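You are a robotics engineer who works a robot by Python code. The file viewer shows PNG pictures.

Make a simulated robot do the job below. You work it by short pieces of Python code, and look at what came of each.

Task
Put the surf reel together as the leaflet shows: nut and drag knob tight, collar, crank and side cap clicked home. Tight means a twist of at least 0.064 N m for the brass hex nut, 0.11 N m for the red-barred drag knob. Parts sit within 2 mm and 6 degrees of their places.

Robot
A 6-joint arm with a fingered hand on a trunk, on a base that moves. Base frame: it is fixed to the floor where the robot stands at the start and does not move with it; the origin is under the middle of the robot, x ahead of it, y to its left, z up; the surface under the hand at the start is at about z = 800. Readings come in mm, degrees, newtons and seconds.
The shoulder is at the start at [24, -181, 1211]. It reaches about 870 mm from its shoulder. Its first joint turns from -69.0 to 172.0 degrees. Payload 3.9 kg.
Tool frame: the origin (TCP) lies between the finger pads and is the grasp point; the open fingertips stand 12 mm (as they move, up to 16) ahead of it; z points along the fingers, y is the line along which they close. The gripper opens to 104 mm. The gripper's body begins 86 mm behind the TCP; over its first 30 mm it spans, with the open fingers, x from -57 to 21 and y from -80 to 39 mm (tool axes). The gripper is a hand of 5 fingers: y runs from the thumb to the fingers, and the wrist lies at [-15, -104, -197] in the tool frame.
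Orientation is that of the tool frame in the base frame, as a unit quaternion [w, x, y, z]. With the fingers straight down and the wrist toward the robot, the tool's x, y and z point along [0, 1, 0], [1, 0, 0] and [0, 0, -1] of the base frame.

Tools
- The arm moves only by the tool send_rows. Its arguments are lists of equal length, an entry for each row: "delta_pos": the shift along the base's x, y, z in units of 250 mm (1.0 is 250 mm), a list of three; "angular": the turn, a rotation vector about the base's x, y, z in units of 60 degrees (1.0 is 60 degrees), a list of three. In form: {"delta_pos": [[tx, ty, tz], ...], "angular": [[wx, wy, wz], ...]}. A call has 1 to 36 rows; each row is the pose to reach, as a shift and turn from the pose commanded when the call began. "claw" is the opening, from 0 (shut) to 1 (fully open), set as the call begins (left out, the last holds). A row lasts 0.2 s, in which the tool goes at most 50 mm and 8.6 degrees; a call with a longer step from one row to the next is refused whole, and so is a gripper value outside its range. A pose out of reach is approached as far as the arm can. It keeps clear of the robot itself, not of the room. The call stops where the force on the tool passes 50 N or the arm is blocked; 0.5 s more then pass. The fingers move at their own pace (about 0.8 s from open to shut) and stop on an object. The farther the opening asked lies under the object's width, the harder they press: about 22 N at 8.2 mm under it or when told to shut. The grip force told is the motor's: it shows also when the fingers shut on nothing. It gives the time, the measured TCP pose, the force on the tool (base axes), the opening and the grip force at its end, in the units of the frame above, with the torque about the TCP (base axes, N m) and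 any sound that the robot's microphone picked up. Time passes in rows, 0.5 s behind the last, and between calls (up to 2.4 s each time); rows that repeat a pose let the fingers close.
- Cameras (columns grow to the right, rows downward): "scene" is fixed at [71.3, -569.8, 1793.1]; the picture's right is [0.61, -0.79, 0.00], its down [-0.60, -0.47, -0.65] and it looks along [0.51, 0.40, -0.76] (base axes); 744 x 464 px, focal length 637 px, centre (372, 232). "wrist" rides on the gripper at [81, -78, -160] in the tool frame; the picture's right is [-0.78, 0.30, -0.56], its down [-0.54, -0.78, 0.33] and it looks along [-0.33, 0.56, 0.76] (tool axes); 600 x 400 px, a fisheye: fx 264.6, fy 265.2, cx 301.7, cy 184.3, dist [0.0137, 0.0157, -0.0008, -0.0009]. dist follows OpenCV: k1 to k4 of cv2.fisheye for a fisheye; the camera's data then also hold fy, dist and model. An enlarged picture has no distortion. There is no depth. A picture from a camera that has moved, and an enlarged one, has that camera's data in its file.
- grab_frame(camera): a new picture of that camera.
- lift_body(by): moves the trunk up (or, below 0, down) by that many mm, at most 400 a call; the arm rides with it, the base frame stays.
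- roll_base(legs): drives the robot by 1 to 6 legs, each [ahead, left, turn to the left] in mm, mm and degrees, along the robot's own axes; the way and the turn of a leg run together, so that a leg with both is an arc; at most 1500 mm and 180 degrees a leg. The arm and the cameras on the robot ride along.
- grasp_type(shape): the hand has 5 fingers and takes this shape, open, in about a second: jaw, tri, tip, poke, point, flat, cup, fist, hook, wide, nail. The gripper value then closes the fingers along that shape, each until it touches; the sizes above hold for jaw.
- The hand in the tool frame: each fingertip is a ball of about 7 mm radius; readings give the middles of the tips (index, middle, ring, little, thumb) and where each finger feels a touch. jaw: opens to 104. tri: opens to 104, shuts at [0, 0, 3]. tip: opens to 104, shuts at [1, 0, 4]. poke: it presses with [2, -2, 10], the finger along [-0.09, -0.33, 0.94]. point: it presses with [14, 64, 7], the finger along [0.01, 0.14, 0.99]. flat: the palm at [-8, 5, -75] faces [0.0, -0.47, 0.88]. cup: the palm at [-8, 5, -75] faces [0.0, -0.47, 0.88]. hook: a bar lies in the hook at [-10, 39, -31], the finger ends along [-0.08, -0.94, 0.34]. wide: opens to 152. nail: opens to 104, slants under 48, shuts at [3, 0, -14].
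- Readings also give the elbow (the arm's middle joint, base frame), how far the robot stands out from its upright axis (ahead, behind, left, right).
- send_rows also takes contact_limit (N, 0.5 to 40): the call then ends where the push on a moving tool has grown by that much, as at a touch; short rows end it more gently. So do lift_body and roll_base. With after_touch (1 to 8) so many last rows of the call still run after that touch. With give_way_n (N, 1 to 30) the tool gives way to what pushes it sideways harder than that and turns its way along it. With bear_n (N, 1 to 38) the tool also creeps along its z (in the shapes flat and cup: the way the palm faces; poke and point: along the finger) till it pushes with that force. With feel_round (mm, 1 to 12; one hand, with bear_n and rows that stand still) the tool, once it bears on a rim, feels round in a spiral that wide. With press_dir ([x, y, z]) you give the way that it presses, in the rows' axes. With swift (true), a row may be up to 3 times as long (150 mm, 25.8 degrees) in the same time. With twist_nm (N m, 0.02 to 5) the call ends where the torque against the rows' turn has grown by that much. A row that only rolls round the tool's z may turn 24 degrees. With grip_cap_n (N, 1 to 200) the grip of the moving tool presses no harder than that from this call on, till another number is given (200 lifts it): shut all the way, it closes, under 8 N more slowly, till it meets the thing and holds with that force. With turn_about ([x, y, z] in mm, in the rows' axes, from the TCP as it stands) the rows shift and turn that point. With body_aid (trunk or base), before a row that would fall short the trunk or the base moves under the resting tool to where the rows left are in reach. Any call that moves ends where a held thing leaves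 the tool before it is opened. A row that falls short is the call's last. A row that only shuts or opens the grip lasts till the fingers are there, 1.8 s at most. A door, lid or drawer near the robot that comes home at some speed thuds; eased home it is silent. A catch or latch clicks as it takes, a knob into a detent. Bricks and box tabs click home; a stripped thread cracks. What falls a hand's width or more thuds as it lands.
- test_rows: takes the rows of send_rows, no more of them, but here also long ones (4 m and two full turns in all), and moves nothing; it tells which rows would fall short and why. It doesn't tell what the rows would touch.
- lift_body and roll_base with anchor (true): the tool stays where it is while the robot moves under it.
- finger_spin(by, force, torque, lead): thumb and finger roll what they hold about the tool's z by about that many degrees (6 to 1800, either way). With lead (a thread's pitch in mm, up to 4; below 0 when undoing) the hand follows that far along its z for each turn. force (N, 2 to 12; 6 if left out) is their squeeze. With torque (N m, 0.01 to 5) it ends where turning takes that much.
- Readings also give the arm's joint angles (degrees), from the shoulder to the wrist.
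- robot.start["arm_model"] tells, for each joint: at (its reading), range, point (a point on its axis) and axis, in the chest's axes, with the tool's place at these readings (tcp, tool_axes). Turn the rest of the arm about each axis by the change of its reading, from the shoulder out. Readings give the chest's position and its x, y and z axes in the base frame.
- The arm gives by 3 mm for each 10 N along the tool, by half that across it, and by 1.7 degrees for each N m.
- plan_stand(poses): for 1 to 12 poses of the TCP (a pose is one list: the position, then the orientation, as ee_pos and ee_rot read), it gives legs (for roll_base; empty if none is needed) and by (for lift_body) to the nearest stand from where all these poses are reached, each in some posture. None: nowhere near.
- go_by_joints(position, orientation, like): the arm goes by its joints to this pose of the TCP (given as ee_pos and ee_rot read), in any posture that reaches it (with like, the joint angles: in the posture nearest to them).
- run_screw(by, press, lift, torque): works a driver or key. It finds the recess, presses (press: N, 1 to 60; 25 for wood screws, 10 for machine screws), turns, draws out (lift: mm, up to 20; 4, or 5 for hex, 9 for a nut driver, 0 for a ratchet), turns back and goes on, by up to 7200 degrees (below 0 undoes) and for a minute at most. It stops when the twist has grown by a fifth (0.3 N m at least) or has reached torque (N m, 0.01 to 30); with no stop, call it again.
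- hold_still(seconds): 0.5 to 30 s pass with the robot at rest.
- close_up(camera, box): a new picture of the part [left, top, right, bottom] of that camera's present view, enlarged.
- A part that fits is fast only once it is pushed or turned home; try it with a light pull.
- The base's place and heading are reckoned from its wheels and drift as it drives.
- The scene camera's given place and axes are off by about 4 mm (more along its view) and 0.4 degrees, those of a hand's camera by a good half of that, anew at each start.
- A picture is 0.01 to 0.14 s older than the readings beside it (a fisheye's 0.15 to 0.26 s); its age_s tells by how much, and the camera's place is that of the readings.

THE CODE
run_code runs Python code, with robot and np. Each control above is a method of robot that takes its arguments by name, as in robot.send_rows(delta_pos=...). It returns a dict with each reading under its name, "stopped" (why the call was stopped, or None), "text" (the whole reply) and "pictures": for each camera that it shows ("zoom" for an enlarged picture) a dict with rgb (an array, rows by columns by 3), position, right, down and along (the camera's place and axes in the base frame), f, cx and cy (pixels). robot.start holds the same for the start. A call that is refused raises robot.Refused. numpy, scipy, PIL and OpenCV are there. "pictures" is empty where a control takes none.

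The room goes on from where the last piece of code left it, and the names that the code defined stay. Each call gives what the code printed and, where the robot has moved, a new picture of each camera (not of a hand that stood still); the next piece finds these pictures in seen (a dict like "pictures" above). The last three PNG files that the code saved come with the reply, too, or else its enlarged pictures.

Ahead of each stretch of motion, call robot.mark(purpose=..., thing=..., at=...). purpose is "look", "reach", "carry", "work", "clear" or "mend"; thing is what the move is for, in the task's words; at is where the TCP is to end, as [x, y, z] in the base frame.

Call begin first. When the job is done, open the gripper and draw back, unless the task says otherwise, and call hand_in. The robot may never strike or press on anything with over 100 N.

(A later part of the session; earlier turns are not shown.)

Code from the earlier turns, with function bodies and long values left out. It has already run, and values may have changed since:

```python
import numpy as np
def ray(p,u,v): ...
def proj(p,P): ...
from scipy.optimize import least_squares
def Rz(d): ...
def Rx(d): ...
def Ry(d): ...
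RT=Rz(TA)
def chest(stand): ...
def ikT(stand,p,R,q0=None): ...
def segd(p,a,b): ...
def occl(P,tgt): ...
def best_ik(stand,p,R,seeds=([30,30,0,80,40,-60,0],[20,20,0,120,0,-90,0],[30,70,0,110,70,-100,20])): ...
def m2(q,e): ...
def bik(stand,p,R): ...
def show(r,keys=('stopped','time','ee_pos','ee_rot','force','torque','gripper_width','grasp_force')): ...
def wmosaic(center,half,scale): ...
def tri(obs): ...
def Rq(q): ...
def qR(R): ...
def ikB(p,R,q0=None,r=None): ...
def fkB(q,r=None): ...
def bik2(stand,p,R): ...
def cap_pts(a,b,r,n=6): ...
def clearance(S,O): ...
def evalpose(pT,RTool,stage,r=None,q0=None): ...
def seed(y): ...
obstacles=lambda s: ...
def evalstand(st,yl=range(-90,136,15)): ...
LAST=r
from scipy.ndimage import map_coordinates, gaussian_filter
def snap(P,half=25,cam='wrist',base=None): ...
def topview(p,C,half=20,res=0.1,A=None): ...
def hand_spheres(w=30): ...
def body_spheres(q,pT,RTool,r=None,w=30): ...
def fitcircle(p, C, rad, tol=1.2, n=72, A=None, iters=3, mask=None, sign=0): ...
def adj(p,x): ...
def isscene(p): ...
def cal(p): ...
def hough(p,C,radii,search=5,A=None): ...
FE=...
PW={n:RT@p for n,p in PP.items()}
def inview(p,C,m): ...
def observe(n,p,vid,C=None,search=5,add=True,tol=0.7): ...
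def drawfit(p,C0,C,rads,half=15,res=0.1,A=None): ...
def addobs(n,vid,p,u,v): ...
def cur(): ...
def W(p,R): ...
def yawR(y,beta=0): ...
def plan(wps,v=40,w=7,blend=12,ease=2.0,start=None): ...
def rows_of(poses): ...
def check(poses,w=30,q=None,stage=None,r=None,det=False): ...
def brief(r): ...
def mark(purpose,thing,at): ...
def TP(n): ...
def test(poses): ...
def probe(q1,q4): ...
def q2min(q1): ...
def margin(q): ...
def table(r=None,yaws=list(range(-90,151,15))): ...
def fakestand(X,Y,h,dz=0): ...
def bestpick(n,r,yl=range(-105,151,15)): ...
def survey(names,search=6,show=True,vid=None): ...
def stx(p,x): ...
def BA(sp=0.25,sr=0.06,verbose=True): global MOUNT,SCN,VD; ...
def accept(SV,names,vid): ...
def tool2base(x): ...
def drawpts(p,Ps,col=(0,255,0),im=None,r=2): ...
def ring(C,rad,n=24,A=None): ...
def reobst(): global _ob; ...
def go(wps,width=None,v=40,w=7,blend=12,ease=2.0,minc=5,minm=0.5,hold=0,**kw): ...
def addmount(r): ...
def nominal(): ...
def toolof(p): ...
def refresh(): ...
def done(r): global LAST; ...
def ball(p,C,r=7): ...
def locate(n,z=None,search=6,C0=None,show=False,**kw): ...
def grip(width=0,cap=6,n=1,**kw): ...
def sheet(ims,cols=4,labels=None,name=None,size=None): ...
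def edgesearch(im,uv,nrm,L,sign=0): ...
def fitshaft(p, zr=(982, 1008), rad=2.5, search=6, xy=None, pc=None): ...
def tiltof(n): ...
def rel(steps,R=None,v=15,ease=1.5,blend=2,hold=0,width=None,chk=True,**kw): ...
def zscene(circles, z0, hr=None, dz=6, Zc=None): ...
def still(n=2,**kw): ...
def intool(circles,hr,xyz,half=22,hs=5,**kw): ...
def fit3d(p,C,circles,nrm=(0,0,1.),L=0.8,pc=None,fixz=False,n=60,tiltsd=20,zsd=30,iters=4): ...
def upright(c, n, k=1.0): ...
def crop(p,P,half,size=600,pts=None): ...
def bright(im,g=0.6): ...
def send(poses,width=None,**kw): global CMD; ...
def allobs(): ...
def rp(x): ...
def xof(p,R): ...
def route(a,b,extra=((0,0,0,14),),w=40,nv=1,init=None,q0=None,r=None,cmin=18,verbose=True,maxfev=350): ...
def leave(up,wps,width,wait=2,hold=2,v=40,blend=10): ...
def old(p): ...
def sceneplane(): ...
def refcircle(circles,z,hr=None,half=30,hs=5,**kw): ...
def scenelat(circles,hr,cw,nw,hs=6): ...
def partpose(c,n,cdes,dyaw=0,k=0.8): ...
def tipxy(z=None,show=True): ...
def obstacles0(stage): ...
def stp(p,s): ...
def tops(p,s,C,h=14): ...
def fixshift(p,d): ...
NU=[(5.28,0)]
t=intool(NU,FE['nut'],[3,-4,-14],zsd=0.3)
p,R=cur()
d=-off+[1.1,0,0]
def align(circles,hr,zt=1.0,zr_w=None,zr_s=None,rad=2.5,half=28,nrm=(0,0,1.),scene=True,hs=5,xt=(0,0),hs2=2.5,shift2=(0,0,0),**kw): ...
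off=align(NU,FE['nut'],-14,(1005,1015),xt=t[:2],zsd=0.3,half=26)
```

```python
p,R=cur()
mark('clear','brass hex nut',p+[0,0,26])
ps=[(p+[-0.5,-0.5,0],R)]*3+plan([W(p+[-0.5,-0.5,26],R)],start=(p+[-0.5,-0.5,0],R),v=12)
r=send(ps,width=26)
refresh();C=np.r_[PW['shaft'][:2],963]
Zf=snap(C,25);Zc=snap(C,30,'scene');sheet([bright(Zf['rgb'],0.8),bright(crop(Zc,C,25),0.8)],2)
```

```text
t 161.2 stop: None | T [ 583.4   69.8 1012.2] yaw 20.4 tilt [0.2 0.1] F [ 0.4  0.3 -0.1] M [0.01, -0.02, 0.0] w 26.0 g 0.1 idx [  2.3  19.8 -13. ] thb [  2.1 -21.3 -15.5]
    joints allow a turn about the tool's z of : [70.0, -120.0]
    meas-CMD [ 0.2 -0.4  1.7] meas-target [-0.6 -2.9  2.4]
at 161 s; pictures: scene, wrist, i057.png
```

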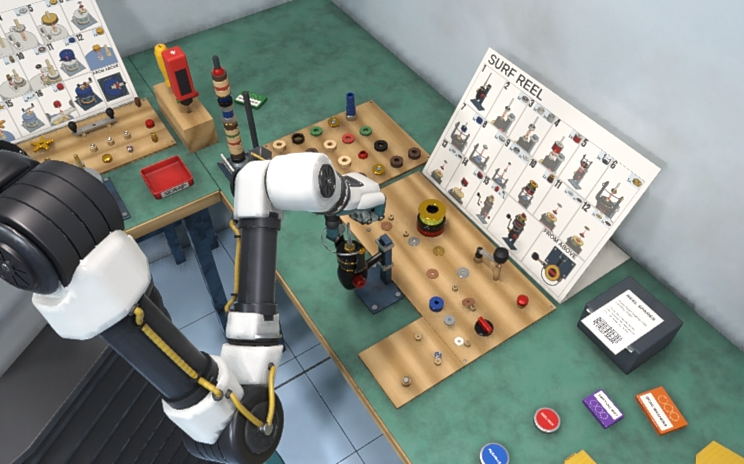

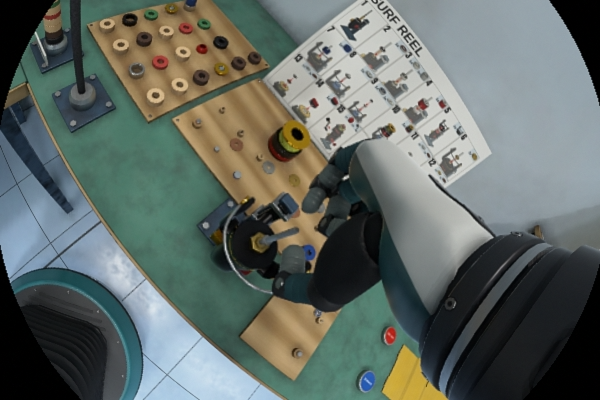

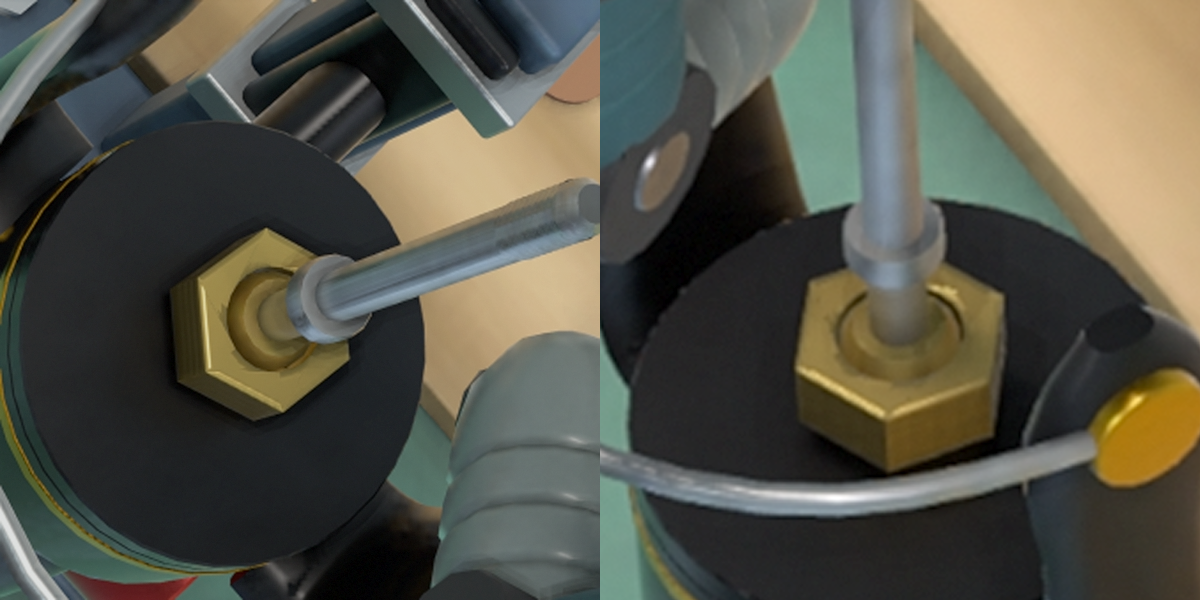

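```python
def onaxis(pc,u,v,rad):
    # the point of a ray that lies rad from the reel's axis (near side), by the scene camera
    o,d=ray(pc,u,v);S=SCAX;a=d[:2]@d[:2];b=2*d[:2]@(o[:2]-S);c=(o[:2]-S)@(o[:2]-S)-rad**2
    s=(-b-np.sqrt(max(b*b-4*a*c,0)))/(2*a);return o+s*d
SCAX=PW['shaft'][:2].copy()
def hexfit(p,z0,zs=None,show=True):
    # best height and angle of the nut's top outline on the reel's axis, scene camera
    pc=cal(p);im=gaussian_filter(p['rgb'].astype(float),(0.8,0.8,0));G=np.sqrt(np.linalg.norm(np.gradient(im,axis=0),axis=2)**2+np.linalg.norm(np.gradient(im,axis=1),axis=2)**2)**.5
    s=np.linspace(0.1,0.9,9);best=(-1,)
    def pts(z,a,dx=0):
        V=np.array([np.r_[SCAX,z]+dx*sceneplane.n+9.15*(RT@[np.cos(np.radians(a+60*k)),np.sin(np.radians(a+60*k)),0]) for k in range(7)])
        E=np.vstack([V[k]+(V[k+1]-V[k])*s[:,None] for k in range(6)]);d=pc['position']-np.r_[SCAX,z];fr=[(E[i]-np.r_[SCAX,z])[:2]@d[:2]>0.35*9*np.linalg.norm(d[:2]) for i in range(len(E))]
        return np.vstack([E[~np.array(fr)],E[fr]-[0,0,6.9]])
    for z in np.arange(z0-5,z0+5,0.2):
        for a in range(0,60,2):
          for dx in (-.3,0,.3):
            uv=proj(pc,pts(z,a,dx))-.5;sc=map_coordinates(G,[uv[:,1],uv[:,0]],order=1).mean()
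            if sc>best[0]:best=(sc,z,a,dx)
    print('nut top %.1f corner at %d deg'%best[1:3]);return best[1],best[2],bright(crop(p,np.r_[SCAX,best[1]],22,500,pts(*best[1:])),0.8)
sceneplane.n=sceneplane()[1]
zn,an,o=hexfit(Zc,958)
zh,o2=zscene([(23.25,0,lambda a:(a<120)|(a>330))],949,dz=2,Zc=Zc)
r=done(robot.grasp_type(shape='tip'))
p,R=cur();R=yawR(20)
mark('reach','brass hex nut',[581,73,960])
r=rel([[-2.5,1.5,-2]],R=R,hold=5,width=24)
refresh();Zf=snap(tool2base([0,-15,-10]),60);Zc=snap(tool2base([0,-15,-20]),50,'scene');sheet([o,o2]);sheet([bright(Zf['rgb'],0.7),bright(Zc['rgb'],0.7)],2)
```

```text
nut top 958.4 corner at 52 deg
height 947.74 lateral [-0.1   0.06] tilt [ 0.1 -0.1] inl 0.88
t 162.1 stop: None | T [ 583.4   69.7 1012. ] yaw 20.4 tilt [0.2 0.1] F [-0.2 -0.7 -0.6] M [0.0, 0.01, -0.02] w 91.3 g 0.0 idx [-0.1 56.6  3.1] thb [  1.  -57.7   2.2]
t 164.1 stop: None | T [ 581.    72.6 1009.2] yaw 19.9 tilt [ 0.1 -0. ] F [-0.9  0.   0.3] M [0.02, -0.01, 0.0] w 22.8 g 0.1 idx [ 1.3 15.5  3.8] thb [ -0.8 -18.2   2.3]
    mean force : [-0.01, -0.01, -0.06]
    joints allow a turn about the tool's z of : [70.0, -120.0]
    meas-CMD [0.4 0.9 0.7] meas-target [ 0.1  1.4 -0.8]
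at 164 s; pictures: scene, wrist, i058.png, i059.png
```

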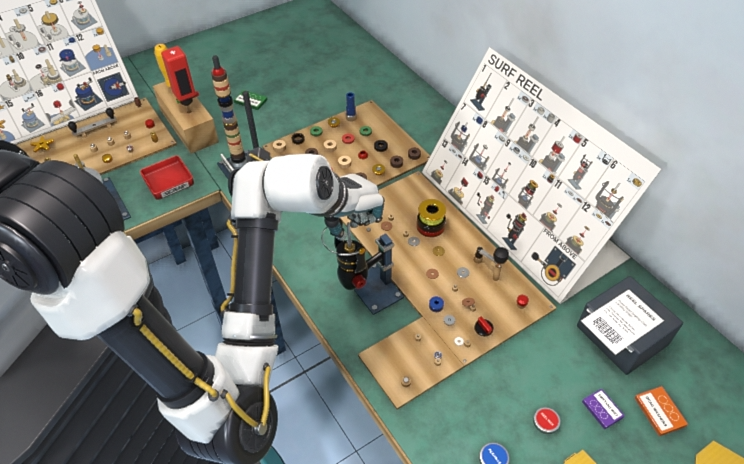

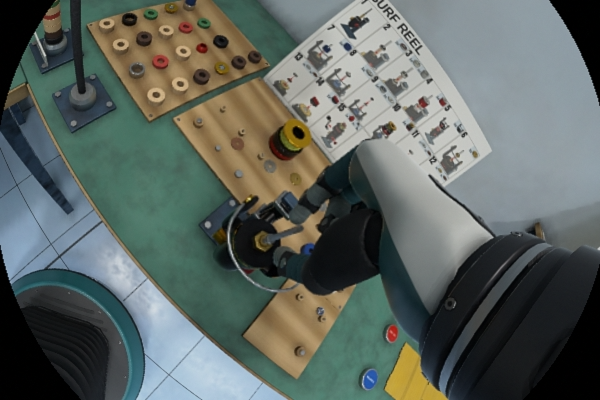

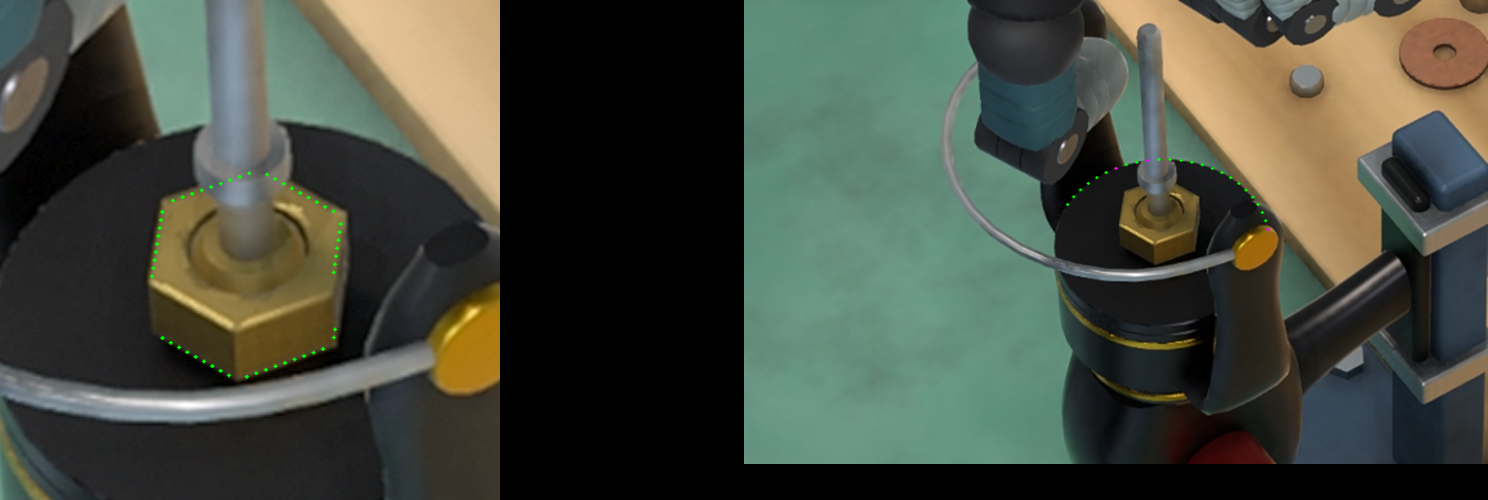

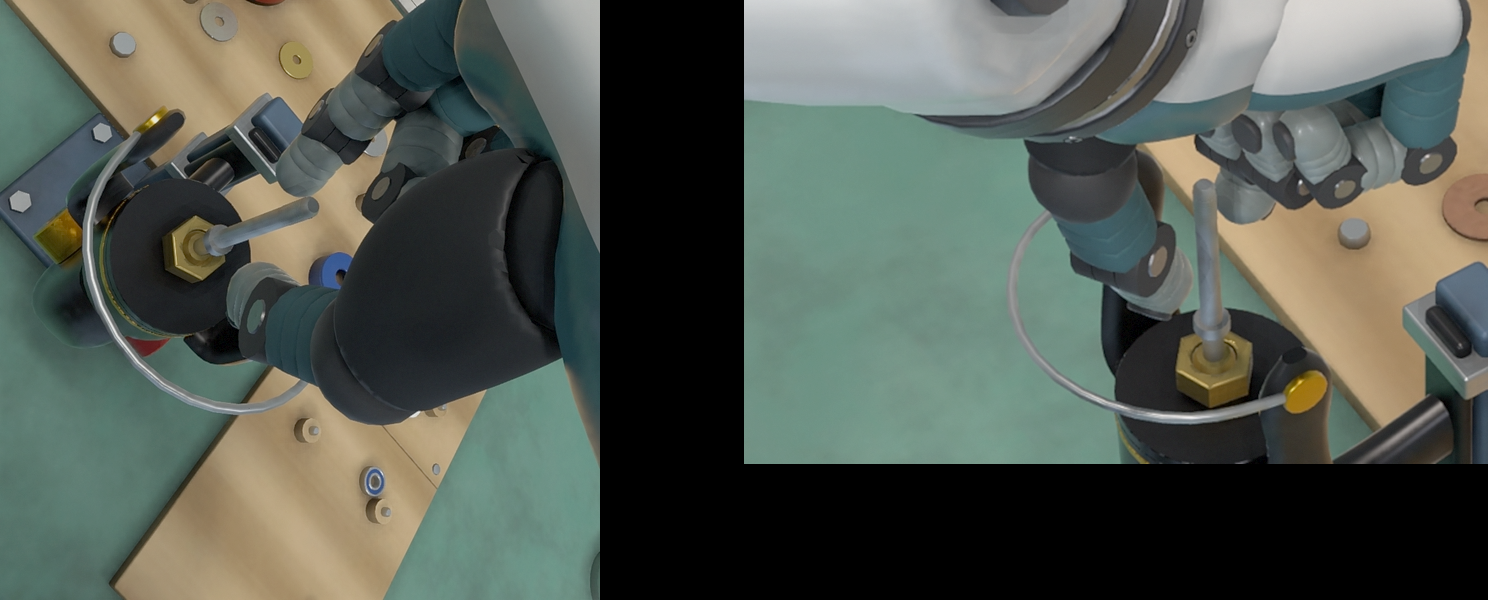

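```python
p,R=cur();tp_=tipxy(1018.8);sh=np.r_[TP('shaft')[:2]-tp_[:2],0];pw=fixshift(Zf,sh)
X,e=tri([(pw,375,362),(cal(Zc),1082-744,172)]);m=R.T@(RT.T@X-sh-p);print('MCP',m.round(1),e,'r',53*np.linalg.norm(X-cal(Zc)['position'])/Zc['f'])
o1,d1=ray(pw,256,318);o2,d2=ray(cal(Zc),1158-744,261);ex=RT@R[:,0]
s=least_squares(lambda x:(o1+x[0]*d1)-(o2+x[1]*d2)-x[2]*ex,[180,1000,16]).x
print('IP',(R.T@(RT.T@(o1+s[0]*d1-s[2]/2*ex)-sh-p)).round(1),'width',s[2])
X,e=tri([(pw,301,171),(cal(Zc),1245-744,196)]);print('index ball',(R.T@(RT.T@X-sh-p)).round(1),e)
print('shaft in tool',(R.T@(tp_-p)).round(1))
```

```text
tip [ 579.42   73.48 1018.8 ] r 1.69 inl 0.93
MCP [  0.8 -40.6 -48.5] [0.57, 0.57] r 11.032232390692586
IP [ -0.3 -39.2 -32.6] width 35.27917351364894
index ball [ 0.9 12.2  6. ] [0.86, 0.86]
shaft in tool [ 1.5 -1.2 -8.7]
at 164 s; pictures: 579_zoom.png
```

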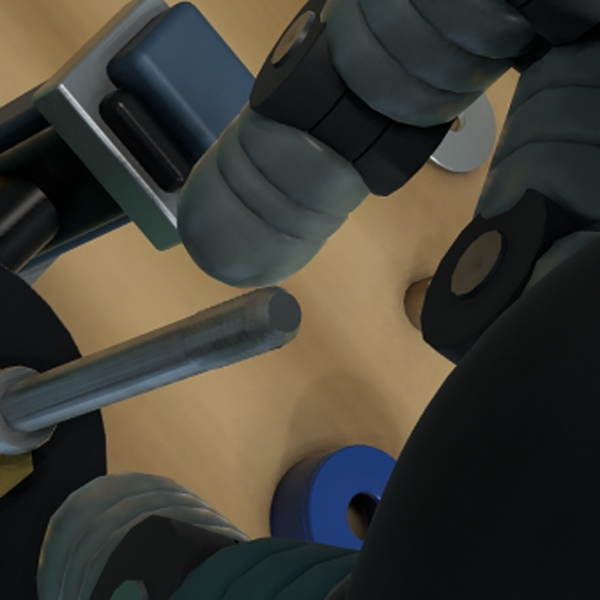

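```python
o,d=ray(cal(tipxy.__globals__['Zf']),378,190);o=R.T@(RT.T@o-p);d=R.T@RT.T@d;print('middle DIP',(o+d*(-1.5-o[0])/d[0]).round(1))
R2=yawR(26);tgt=tp_[:2]-(R2@[1.6,-2.6,0])[:2];d=np.r_[tgt-p[:2],0];print(d)
r=rel([d+[0,0,-8],d+[0,0,966-p[2]]],R=R2,v=8,hold=2,contact_limit=3,width=22)
refresh();p,R=cur()
Zf=snap(tool2base([0,-10,-5]),50);Zc=snap(np.r_[SCAX,975],45,'scene')
sheet([bright(Zf['rgb'],0.7),bright(Zc['rgb'],0.7)],2)
```

```text
middle DIP [ -1.5  -0.5 -29.5]
[1.37781511 0.65774805 0.        ]
t 166.6 stop: None | T [582.2  73.2 963.3] yaw 26.2 tilt [0.3 0. ] F [0.3 0.9 1. ] M [-0.01, -0.02, -0.02] w 22.5 g 0.1 idx [ 1.  18.2  3.9] thb [  0.  -19.    2.4]
    mean force : [0.25, 0.39, -0.15]
    joints allow a turn about the tool's z of : [30.0, -110.0]
    meas-CMD [ 0.2  0.9 -1.1] meas-target [-0.3  0.1 -2.7]
at 167 s; pictures: scene, wrist, i060.png
```

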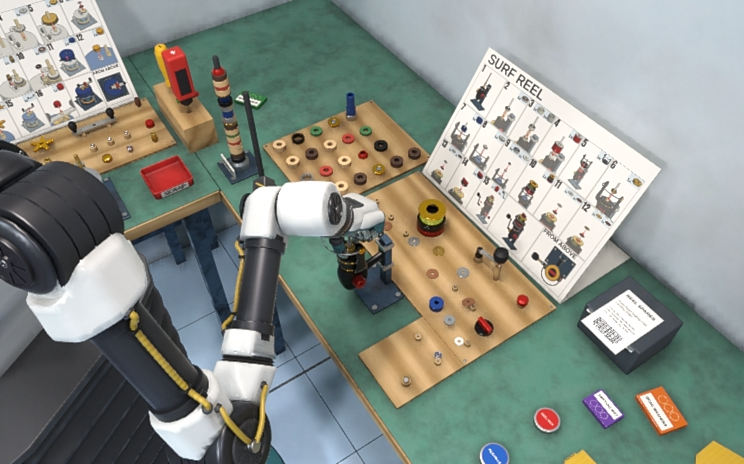

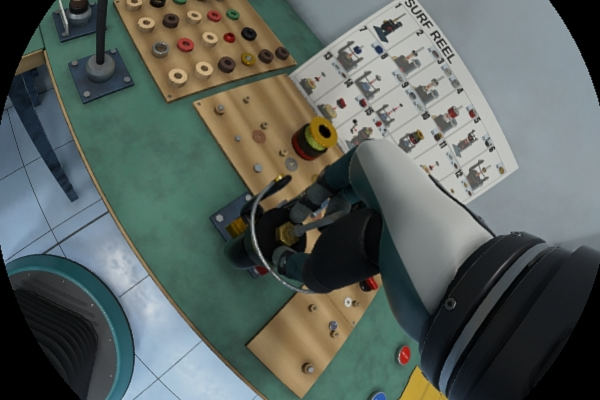

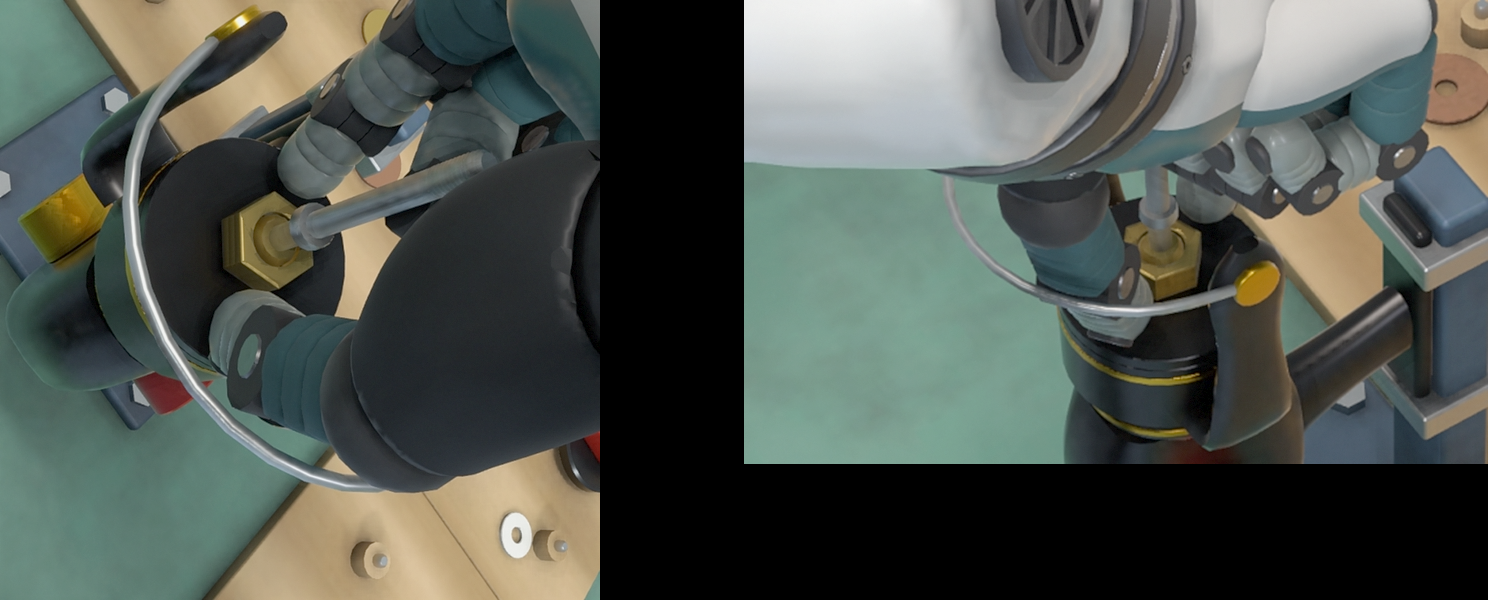

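```python
import inspect
print({k:v for k,v in LAST.items() if k not in('pictures','text')})
refresh()
Zc=snap(RT@np.array([582.9,74.2,958]),45,'scene');Zw=snap(RT@np.array([581,74,958]),45)
sheet([Zc['rgb'],Zw['rgb']],2)
```

```text
{'stopped': None, 'time': 166.6, 'ee_pos': [574.5268279601934, -120.93331745868828, 965.2266610848743], 'ee_rot': [0.0008992493792487227, 0.6631647043284291, 0.7484729217428162, -0.0002273792277375353], 'force': [0.6, 0.7, 1.0], 'mean force': [0.25, 0.39, -0.15], 'torque': [-0.01, -0.02, -0.02], 'gripper_width': 22.5, 'grasp_force': 0.1, 'shape': 'tip', 'fingertips': [[1.0, 18.2, 3.9], [-9.4, -4.3, -47.3], [-24.5, -6.7, -54.6], [-35.7, -8.2, -61.5], [0.0, -19.0, 2.4]], 'joint angles': [-11.1, 23.5, 0.0, 129.5, 10.5, -80.8, 22.4], 'elbow': [194.7, -233.8, 1045.1], "joints allow a turn about the tool's z of": [30.0, -110.0], 'trunk travel left (down, up)': [-451.0, 6.0], 'robot x, y, heading': [132.8, 77.9, 15.3], 'stands out': [420.0, 326.0, 285.0, 384.0], 'chest position': [103.6, 64.9, 1347.8], 'chest axes': [[0.9639, 0.2662, 0.0], [-0.2662, 0.9639, 0.0028], [0.0007, -0.0027, 1.0]]}
at 167 s; pictures: i061.png
```

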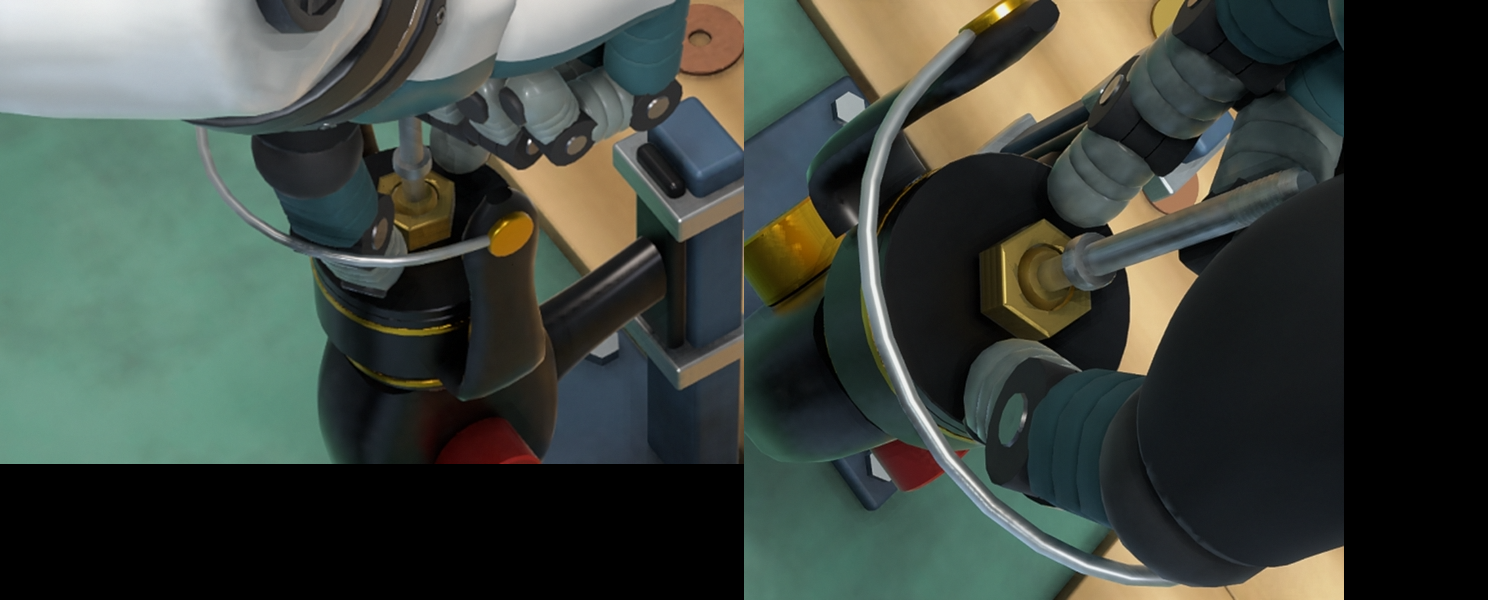

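```python
p,R=cur();print(p)
mark('reach','brass hex nut',[p[0],p[1],960.5])
r=robot.send_rows(delta_pos=[[0,0,-k*1.0/250] for k in (1,2,3,3.7,4.2,4.2,4.2)],angular=[[0,0,0]]*7,contact_limit=1.5);done(r)
print(r['text'])
refresh();print(cur()[0])
Zc=snap(RT@np.array([582.9,74.2,956]),30,'scene');Zw=snap(RT@np.array([581,74,956]),30)
sheet([bright(Zc['rgb'],0.8),bright(Zw['rgb'],0.8)],2)
```

```text
[582.47004714  73.71965478 965.22666108]
t 168.1 stop: stopped in row 5: the force on the tool changed by as much as was asked; the commanded pose now lies on the row's line, as far along as the tool got | T [583.   73.2 962.9] yaw 26.2 tilt [0.3 0. ] F [-1.4 -0.2  0. ] M [-0.04, 0.02, 0.0] w 22.5 g 0.1 idx [ 1.  18.2  3.9] thb [  0.  -19.    2.4]
    touch : [None, None, None, None, [3.7, -21.5, 11.9]]
    joints allow a turn about the tool's z of : [30.0, -110.0]
    stopped in row 5 : the force on the tool changed by as much as was asked; the commanded pose now lies on the row's line, as far along as the tool got
time: 168.1
ee_pos: [574.9, -121.6, 962.9]
ee_rot: [0.002, 0.662, 0.749, 0.001]
force: [-1.4, 0.3, 0.0]
torque: [-0.04, 0.02, 0.0]
gripper_width: 22.5
grasp_force: 0.1
shape: tip
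fingertips: [[1.0, 18.2, 3.9], [-9.4, -4.3, -47.3], [-24.5, -6.7, -54.6], [-35.7, -8.2, -61.5], [0.0, -19.0, 2.4]]
touch: [-, -, -, -, [3.7, -21.5, 11.9]]
joint angles: [-11.1, 23.1, 0.0, 129.0, 10.2, -80.5, 22.1]
elbow: [194.1, -228.0, 1042.8]
joints allow a turn about the tool's z of: [30.0, -110.0]
trunk travel left (down, up): [-451.0, 6.0]
robot x, y, heading: [132.8, 77.9, 15.3]
stands out: [421.0, 326.0, 285.0, 381.0]
chest position: [103.5, 65.0, 1347.8]
chest axes: [[0.9639, 0.2662, 0.0001], [-0.2662, 0.9639, 0.0027], [0.0007, -0.0026, 1.0]]
stopped in row 5: the force on the tool changed by as much as was asked; the commanded pose now lies on the row's line, as far along as the tool got
[581.81751577  73.62817835 961.43267436]
at 168 s; pictures: scene, wrist, i062.png
```

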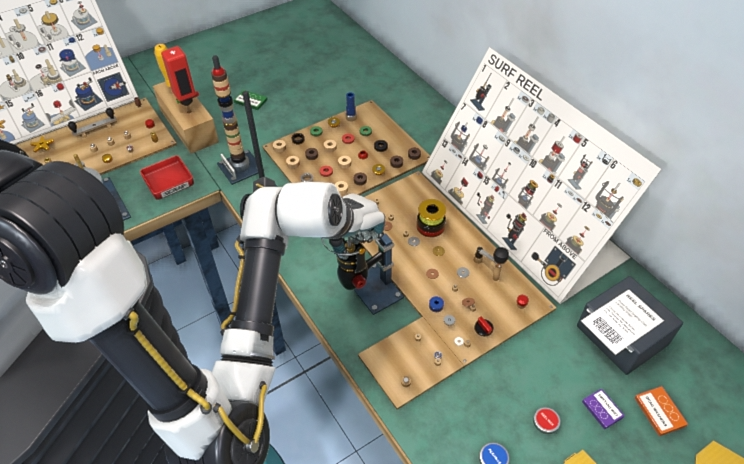

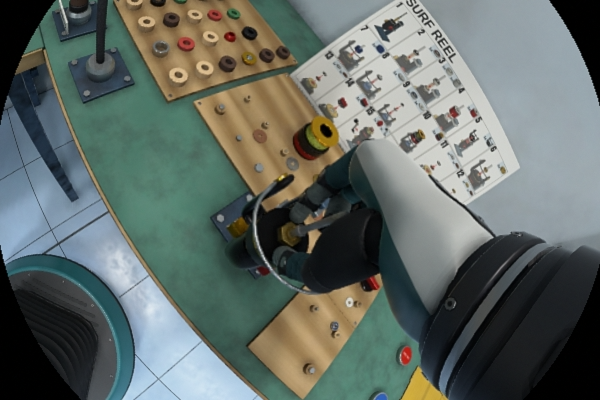

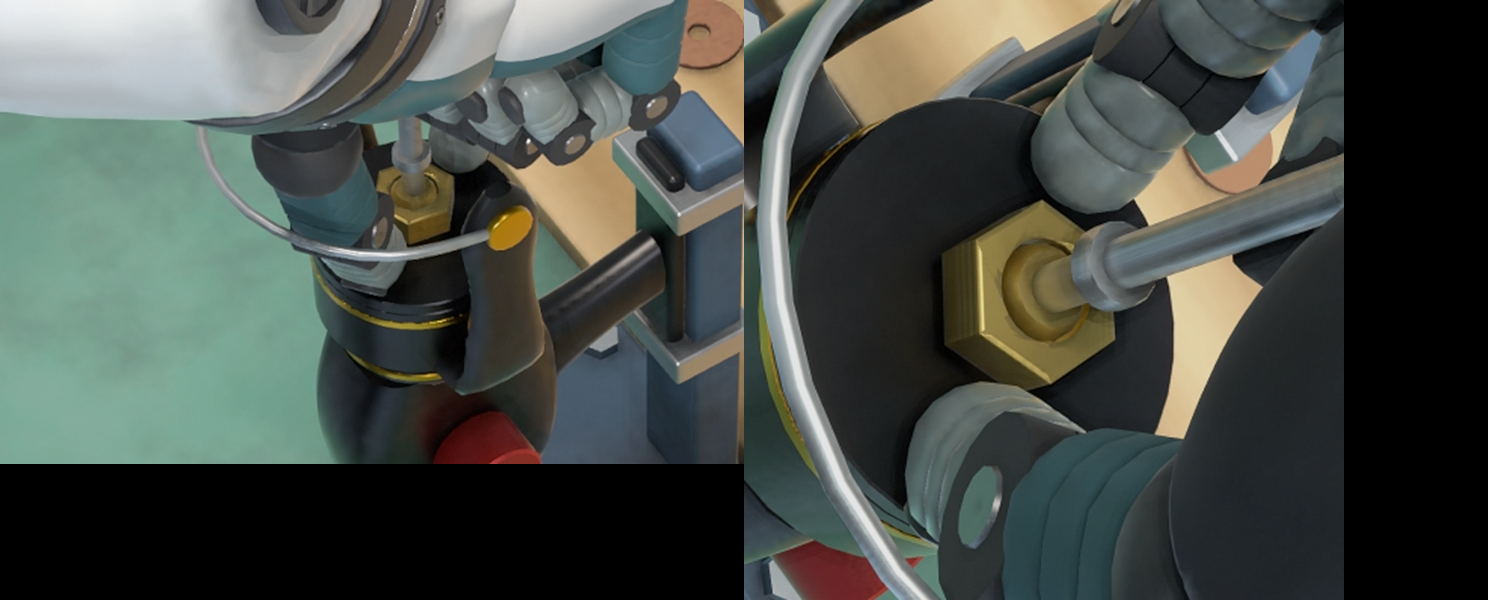

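```python
p,R=cur()
mark('work','brass hex nut',[p[0],p[1],962])
r=robot.send_rows(delta_pos=[[0,0,1.0/250]],angular=[[0,0,0]]);done(r)
r=robot.finger_spin(by=360,force=6,torque=0.09,lead=0.25);done(r);print(r['text'])
refresh();print(cur()[0])
Zc=snap(RT@np.array([582.9,74.2,956]),30,'scene');Zw=snap(RT@np.array([581,74,956]),30)
z,a,im=hexfit(Zc,957)
sheet([bright(Zc['rgb'],0.8),bright(Zw['rgb'],0.8),im],3)
```

```text
t 168.5 stop: None | T [582.1  72.3 962.2] yaw 26.2 tilt [0.3 0. ] F [ 0.1 -0.1 -0.9] M [-0.01, 0.03, -0.01] w 22.5 g 0.1 idx [ 1.  18.2  3.9] thb [  0.  -19.    2.4]
    joints allow a turn about the tool's z of : [30.0, -110.0]
t 189.1 stop: None | T [582.   72.5 962.3] yaw 26.2 tilt [0.3 0. ] F [-0.2 -0.2  0.2] M [0.0, 0.03, -0.01] w 16.4 g 0.1 idx [ 5.3 16.8  3.6] thb [ -3.7 -16.7   3.6]
    mean force : [-0.01, 0.26, 0.17]
    fingers rolled : 362.0
    strokes : 9
time: 189.1
ee_pos: [573.7, -121.9, 962.3]
ee_rot: [0.002, 0.662, 0.749, 0.001]
force: [-0.2, -0.1, 0.2]
mean force: [-0.01, 0.26, 0.17]
torque: [0.0, 0.03, -0.01]
gripper_width: 16.4
grasp_force: 0.1
shape: tip
fingertips: [[5.3, 16.8, 3.6], [-7.9, -1.5, -50.5], [-25.0, -6.5, -57.8], [-37.1, -7.1, -64.1], [-3.7, -16.7, 3.6]]
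joint angles: [-11.3, 23.4, 0.0, 129.3, 10.4, -80.5, 22.3]
elbow: [195.0, -228.2, 1046.3]
trunk travel left (down, up): [-451.0, 6.0]
robot x, y, heading: [132.8, 77.9, 15.3]
stands out: [419.0, 326.0, 285.0, 383.0]
chest position: [103.6, 64.9, 1347.8]
chest axes: [[0.9639, 0.2662, 0.0], [-0.2662, 0.9639, 0.0028], [0.0008, -0.0027, 1.0]]
fingers rolled: 362.0
strokes: 9
[583.37235142  73.57744376 962.8771318 ]
nut top 957.6 corner at 20 deg
at 189 s; pictures: scene, wrist, i063.png
```

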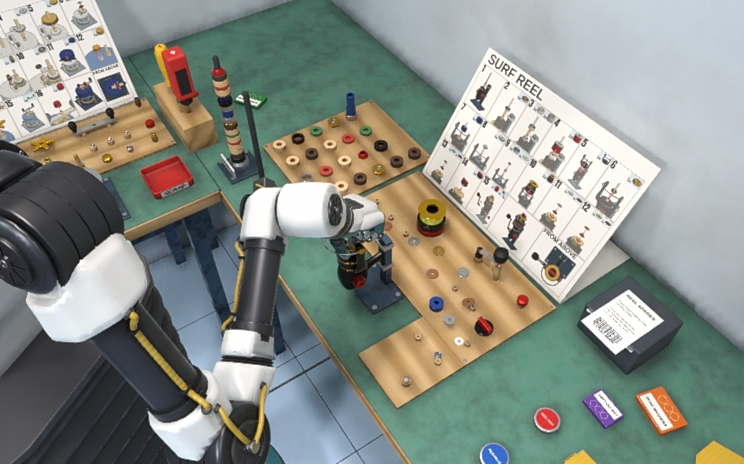

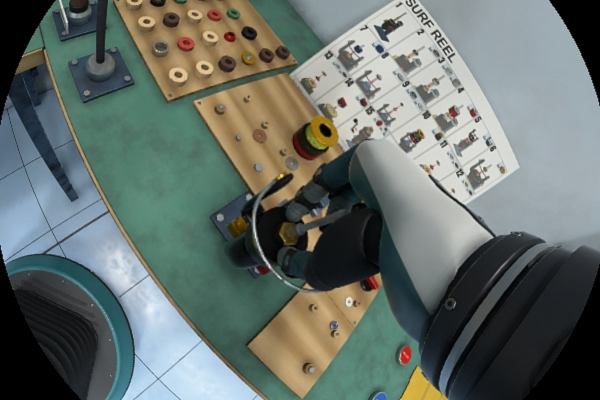

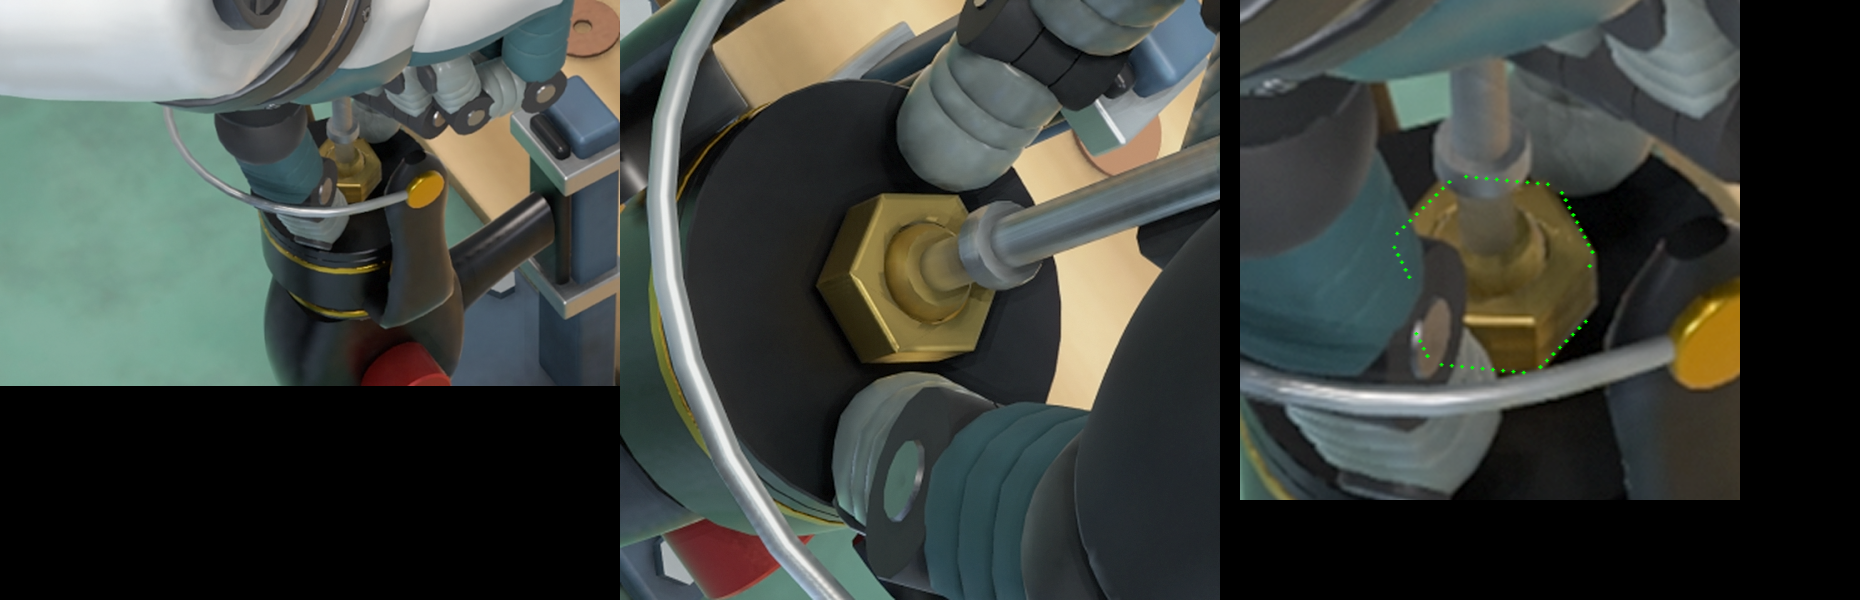

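```python
r=robot.finger_spin(by=1200,force=6,torque=0.09,lead=0.3);done(r);print(r['text'][-400:])
refresh();print(cur()[0])
Zc=snap(RT@np.array([582.9,74.2,956]),30,'scene');Zw=snap(RT@np.array([581,74,956]),30)
z,a,im=hexfit(Zc,955.5)
sheet([bright(Zc['rgb'],0.8),bright(Zw['rgb'],0.8),im],3)
```

```text
t 250.3 stop: None | T [582.2  72.7 961.9] yaw 26.2 tilt [0.3 0. ] F [ 0.3  1.  -0.4] M [0.01, 0.03, -0.01] w 19.9 g 0.1 idx [-0.1 18.6  4.3] thb [ -0.5 -18.6   2.9]
    mean force : [-0.02, -1.4, 0.24]
    fingers rolled : 1092.0
    strokes : 30
, [-0.5, -18.6, 2.9]]
joint angles: [-11.3, 23.3, 0.0, 129.2, 10.3, -80.4, 22.3]
elbow: [195.0, -228.2, 1046.3]
trunk travel left (down, up): [-451.0, 6.0]
robot x, y, heading: [132.8, 77.9, 15.3]
stands out: [419.0, 326.0, 285.0, 383.0]
chest position: [103.4, 65.0, 1347.8]
chest axes: [[0.9639, 0.2662, 0.0001], [-0.2662, 0.9639, 0.0027], [0.0007, -0.0026, 1.0]]
fingers rolled: 1092.0
strokes: 30
[583.46267923  73.7370626  962.38864381]
nut top 955.9 corner at 14 deg
at 250 s; pictures: scene, wrist, i064.png
```

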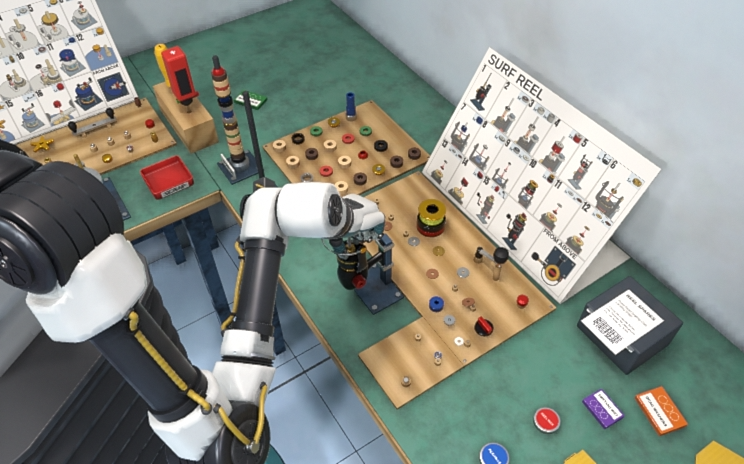

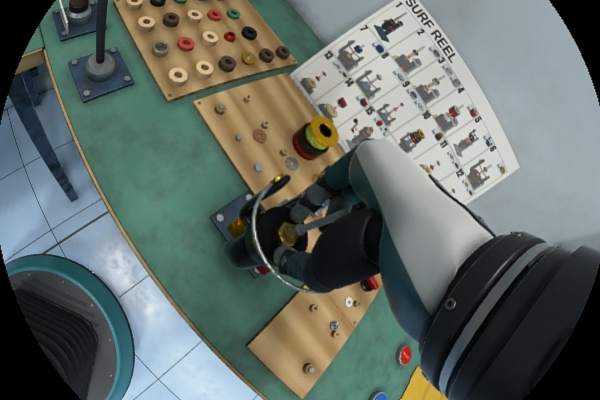

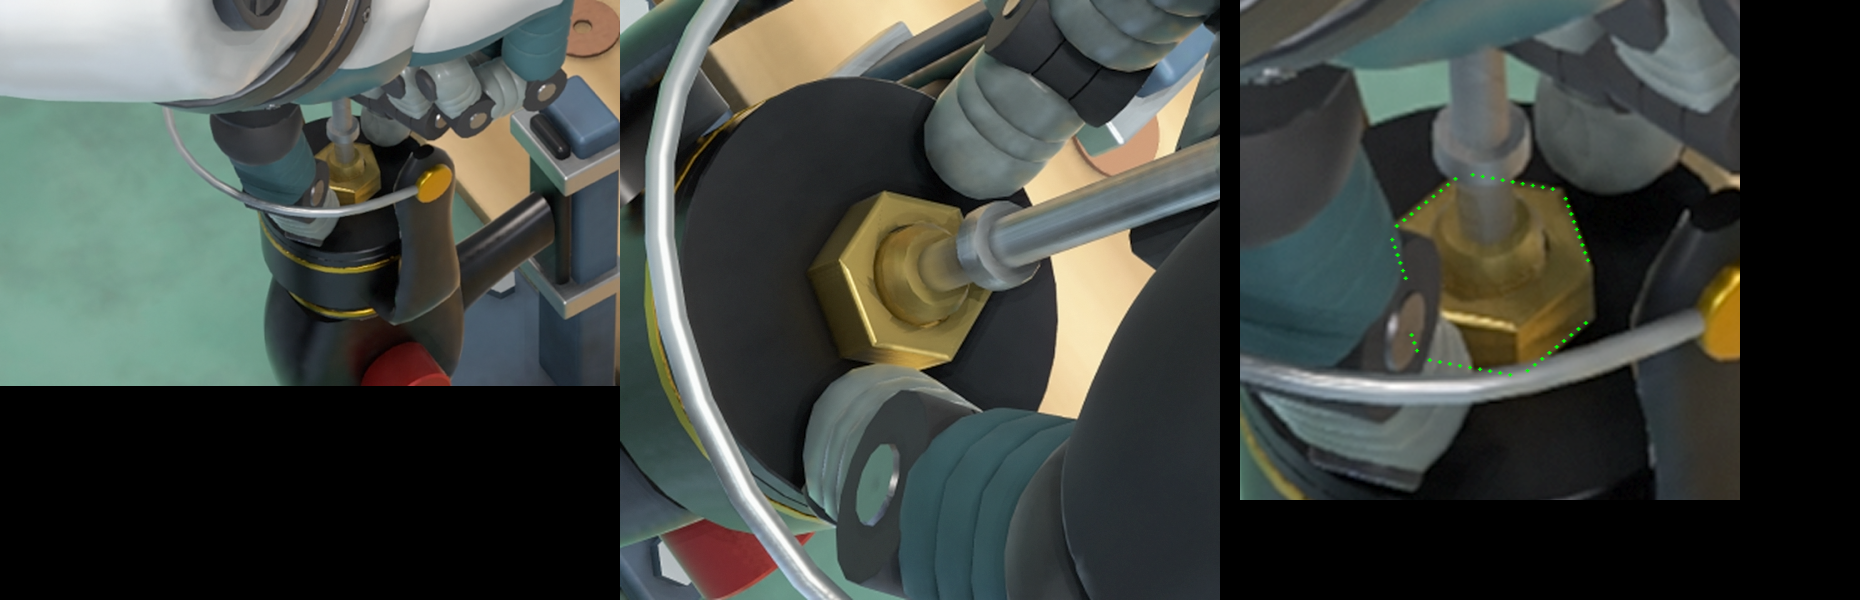

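```python
r=robot.finger_spin(by=1000,force=6,torque=0.09,lead=0.3);done(r);print(r['text'][-300:])
refresh();print(cur()[0])
Zc=snap(RT@np.array([582.9,74.2,956]),30,'scene');Zw=snap(RT@np.array([581,74,956]),30)
z,a,im=hexfit(Zc,955.5)
sheet([bright(Zc['rgb'],0.8),bright(Zw['rgb'],0.8),im],3)
```

```text
t 311.6 stop: None | T [582.3  72.7 962.5] yaw 26.2 tilt [0.3 0. ] F [ 1.  -0.6 -0.2] M [0.01, 0.02, -0.01] w 24.0 g 0.1 idx [-0.1 18.6  4.3] thb [  0.2 -18.    2.8]
    mean force : [0.25, -0.56, 1.01]
    fingers rolled : 959.0
    strokes : 30
8.2, 1046.3]
trunk travel left (down, up): [-451.0, 6.0]
robot x, y, heading: [132.8, 77.9, 15.3]
stands out: [421.0, 326.0, 285.0, 383.0]
chest position: [103.5, 64.9, 1347.8]
chest axes: [[0.9639, 0.2663, 0.0001], [-0.2663, 0.9639, 0.0028], [0.0007, -0.0027, 1.0]]
fingers rolled: 959.0
strokes: 30
[583.63525707  73.7789721  963.08317426]
nut top 953.1 corner at 12 deg
at 312 s; pictures: scene, wrist, i065.png
```

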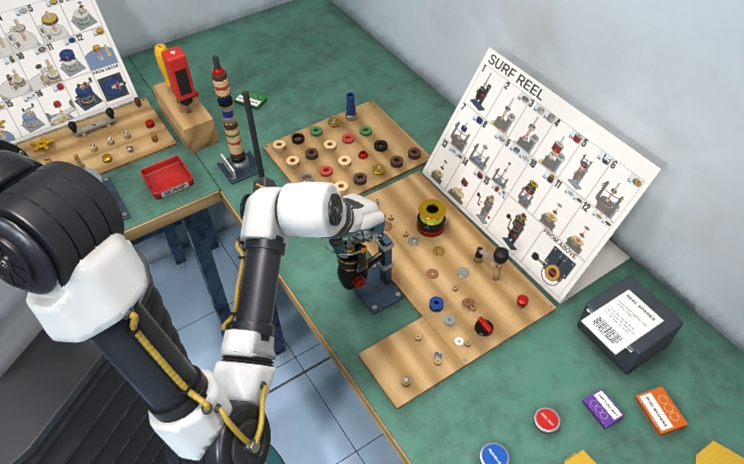

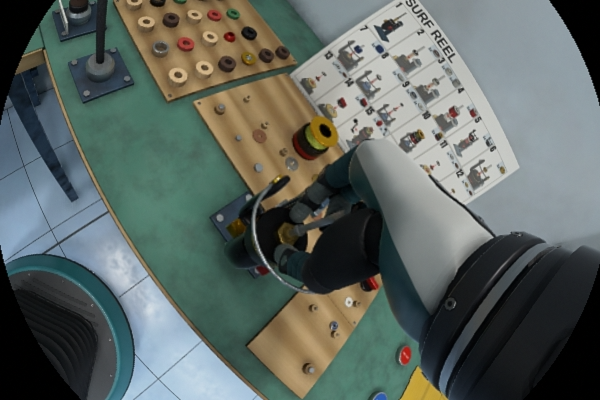

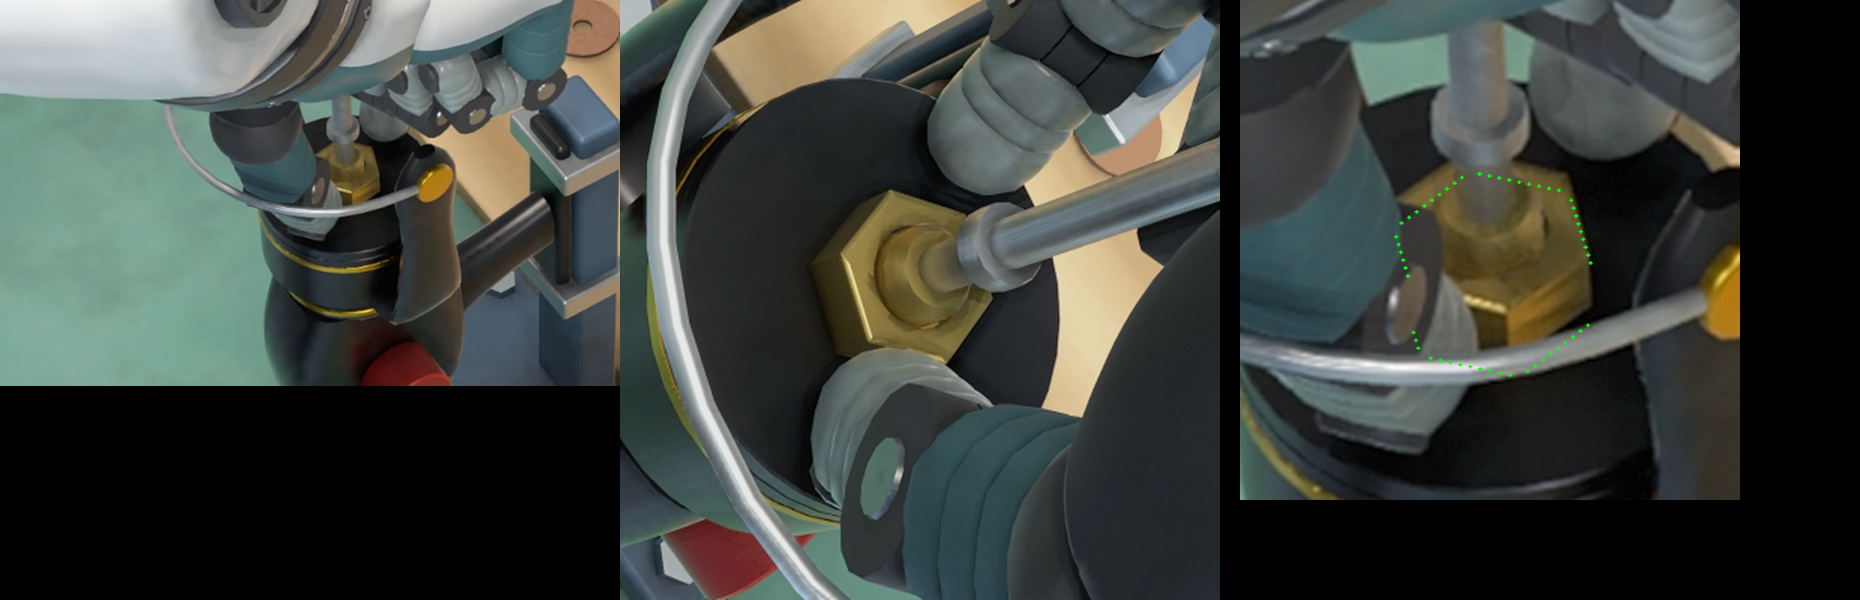

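```python
print({k:v for k,v in LAST.items() if k not in('pictures','text')})
base=refresh();p,R=cur()
Zw=snap(RT@np.array([582,74,953]),16,base=base);Zw2=snap(RT@np.array([582,74,950]),28,base=base);Zc=snap(RT@np.array([582.9,74.2,953]),14,'scene')
sheet([bright(Zw['rgb'],0.55),bright(Zw2['rgb'],0.5),bright(crop(Zc,np.r_[SCAX,953],16,600),0.55)],3)
print(Zw['rgb'].shape)
```

```text
{'stopped': None, 'time': 311.6, 'ee_pos': [575.6473015092544, -121.25854316122741, 963.0831742611929], 'ee_rot': [0.0010961060990416066, 0.6628297131838555, 0.7487689833791812, 0.0007611841663461656], 'force': [0.7, -0.9, -0.2], 'mean force': [0.25, -0.56, 1.01], 'torque': [0.01, 0.02, -0.01], 'gripper_width': 24.0, 'grasp_force': 0.1, 'shape': 'tip', 'fingertips': [[-0.1, 18.6, 4.3], [-9.5, -3.3, -49.0], [-25.8, -5.3, -57.1], [-36.6, -6.8, -64.3], [0.2, -18.0, 2.8]], 'joint angles': [-11.2, 23.4, 0.0, 129.2, 10.4, -80.6, 22.3], 'elbow': [195.0, -228.2, 1046.3], 'trunk travel left (down, up)': [-451.0, 6.0], 'robot x, y, heading': [132.8, 77.9, 15.3], 'stands out': [421.0, 326.0, 285.0, 383.0], 'chest position': [103.5, 64.9, 1347.8], 'chest axes': [[0.9639, 0.2663, 0.0001], [-0.2663, 0.9639, 0.0028], [0.0007, -0.0027, 1.0]], 'fingers rolled': 959.0, 'strokes': 30}
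(600, 600, 3)
at 312 s; pictures: i066.png
```

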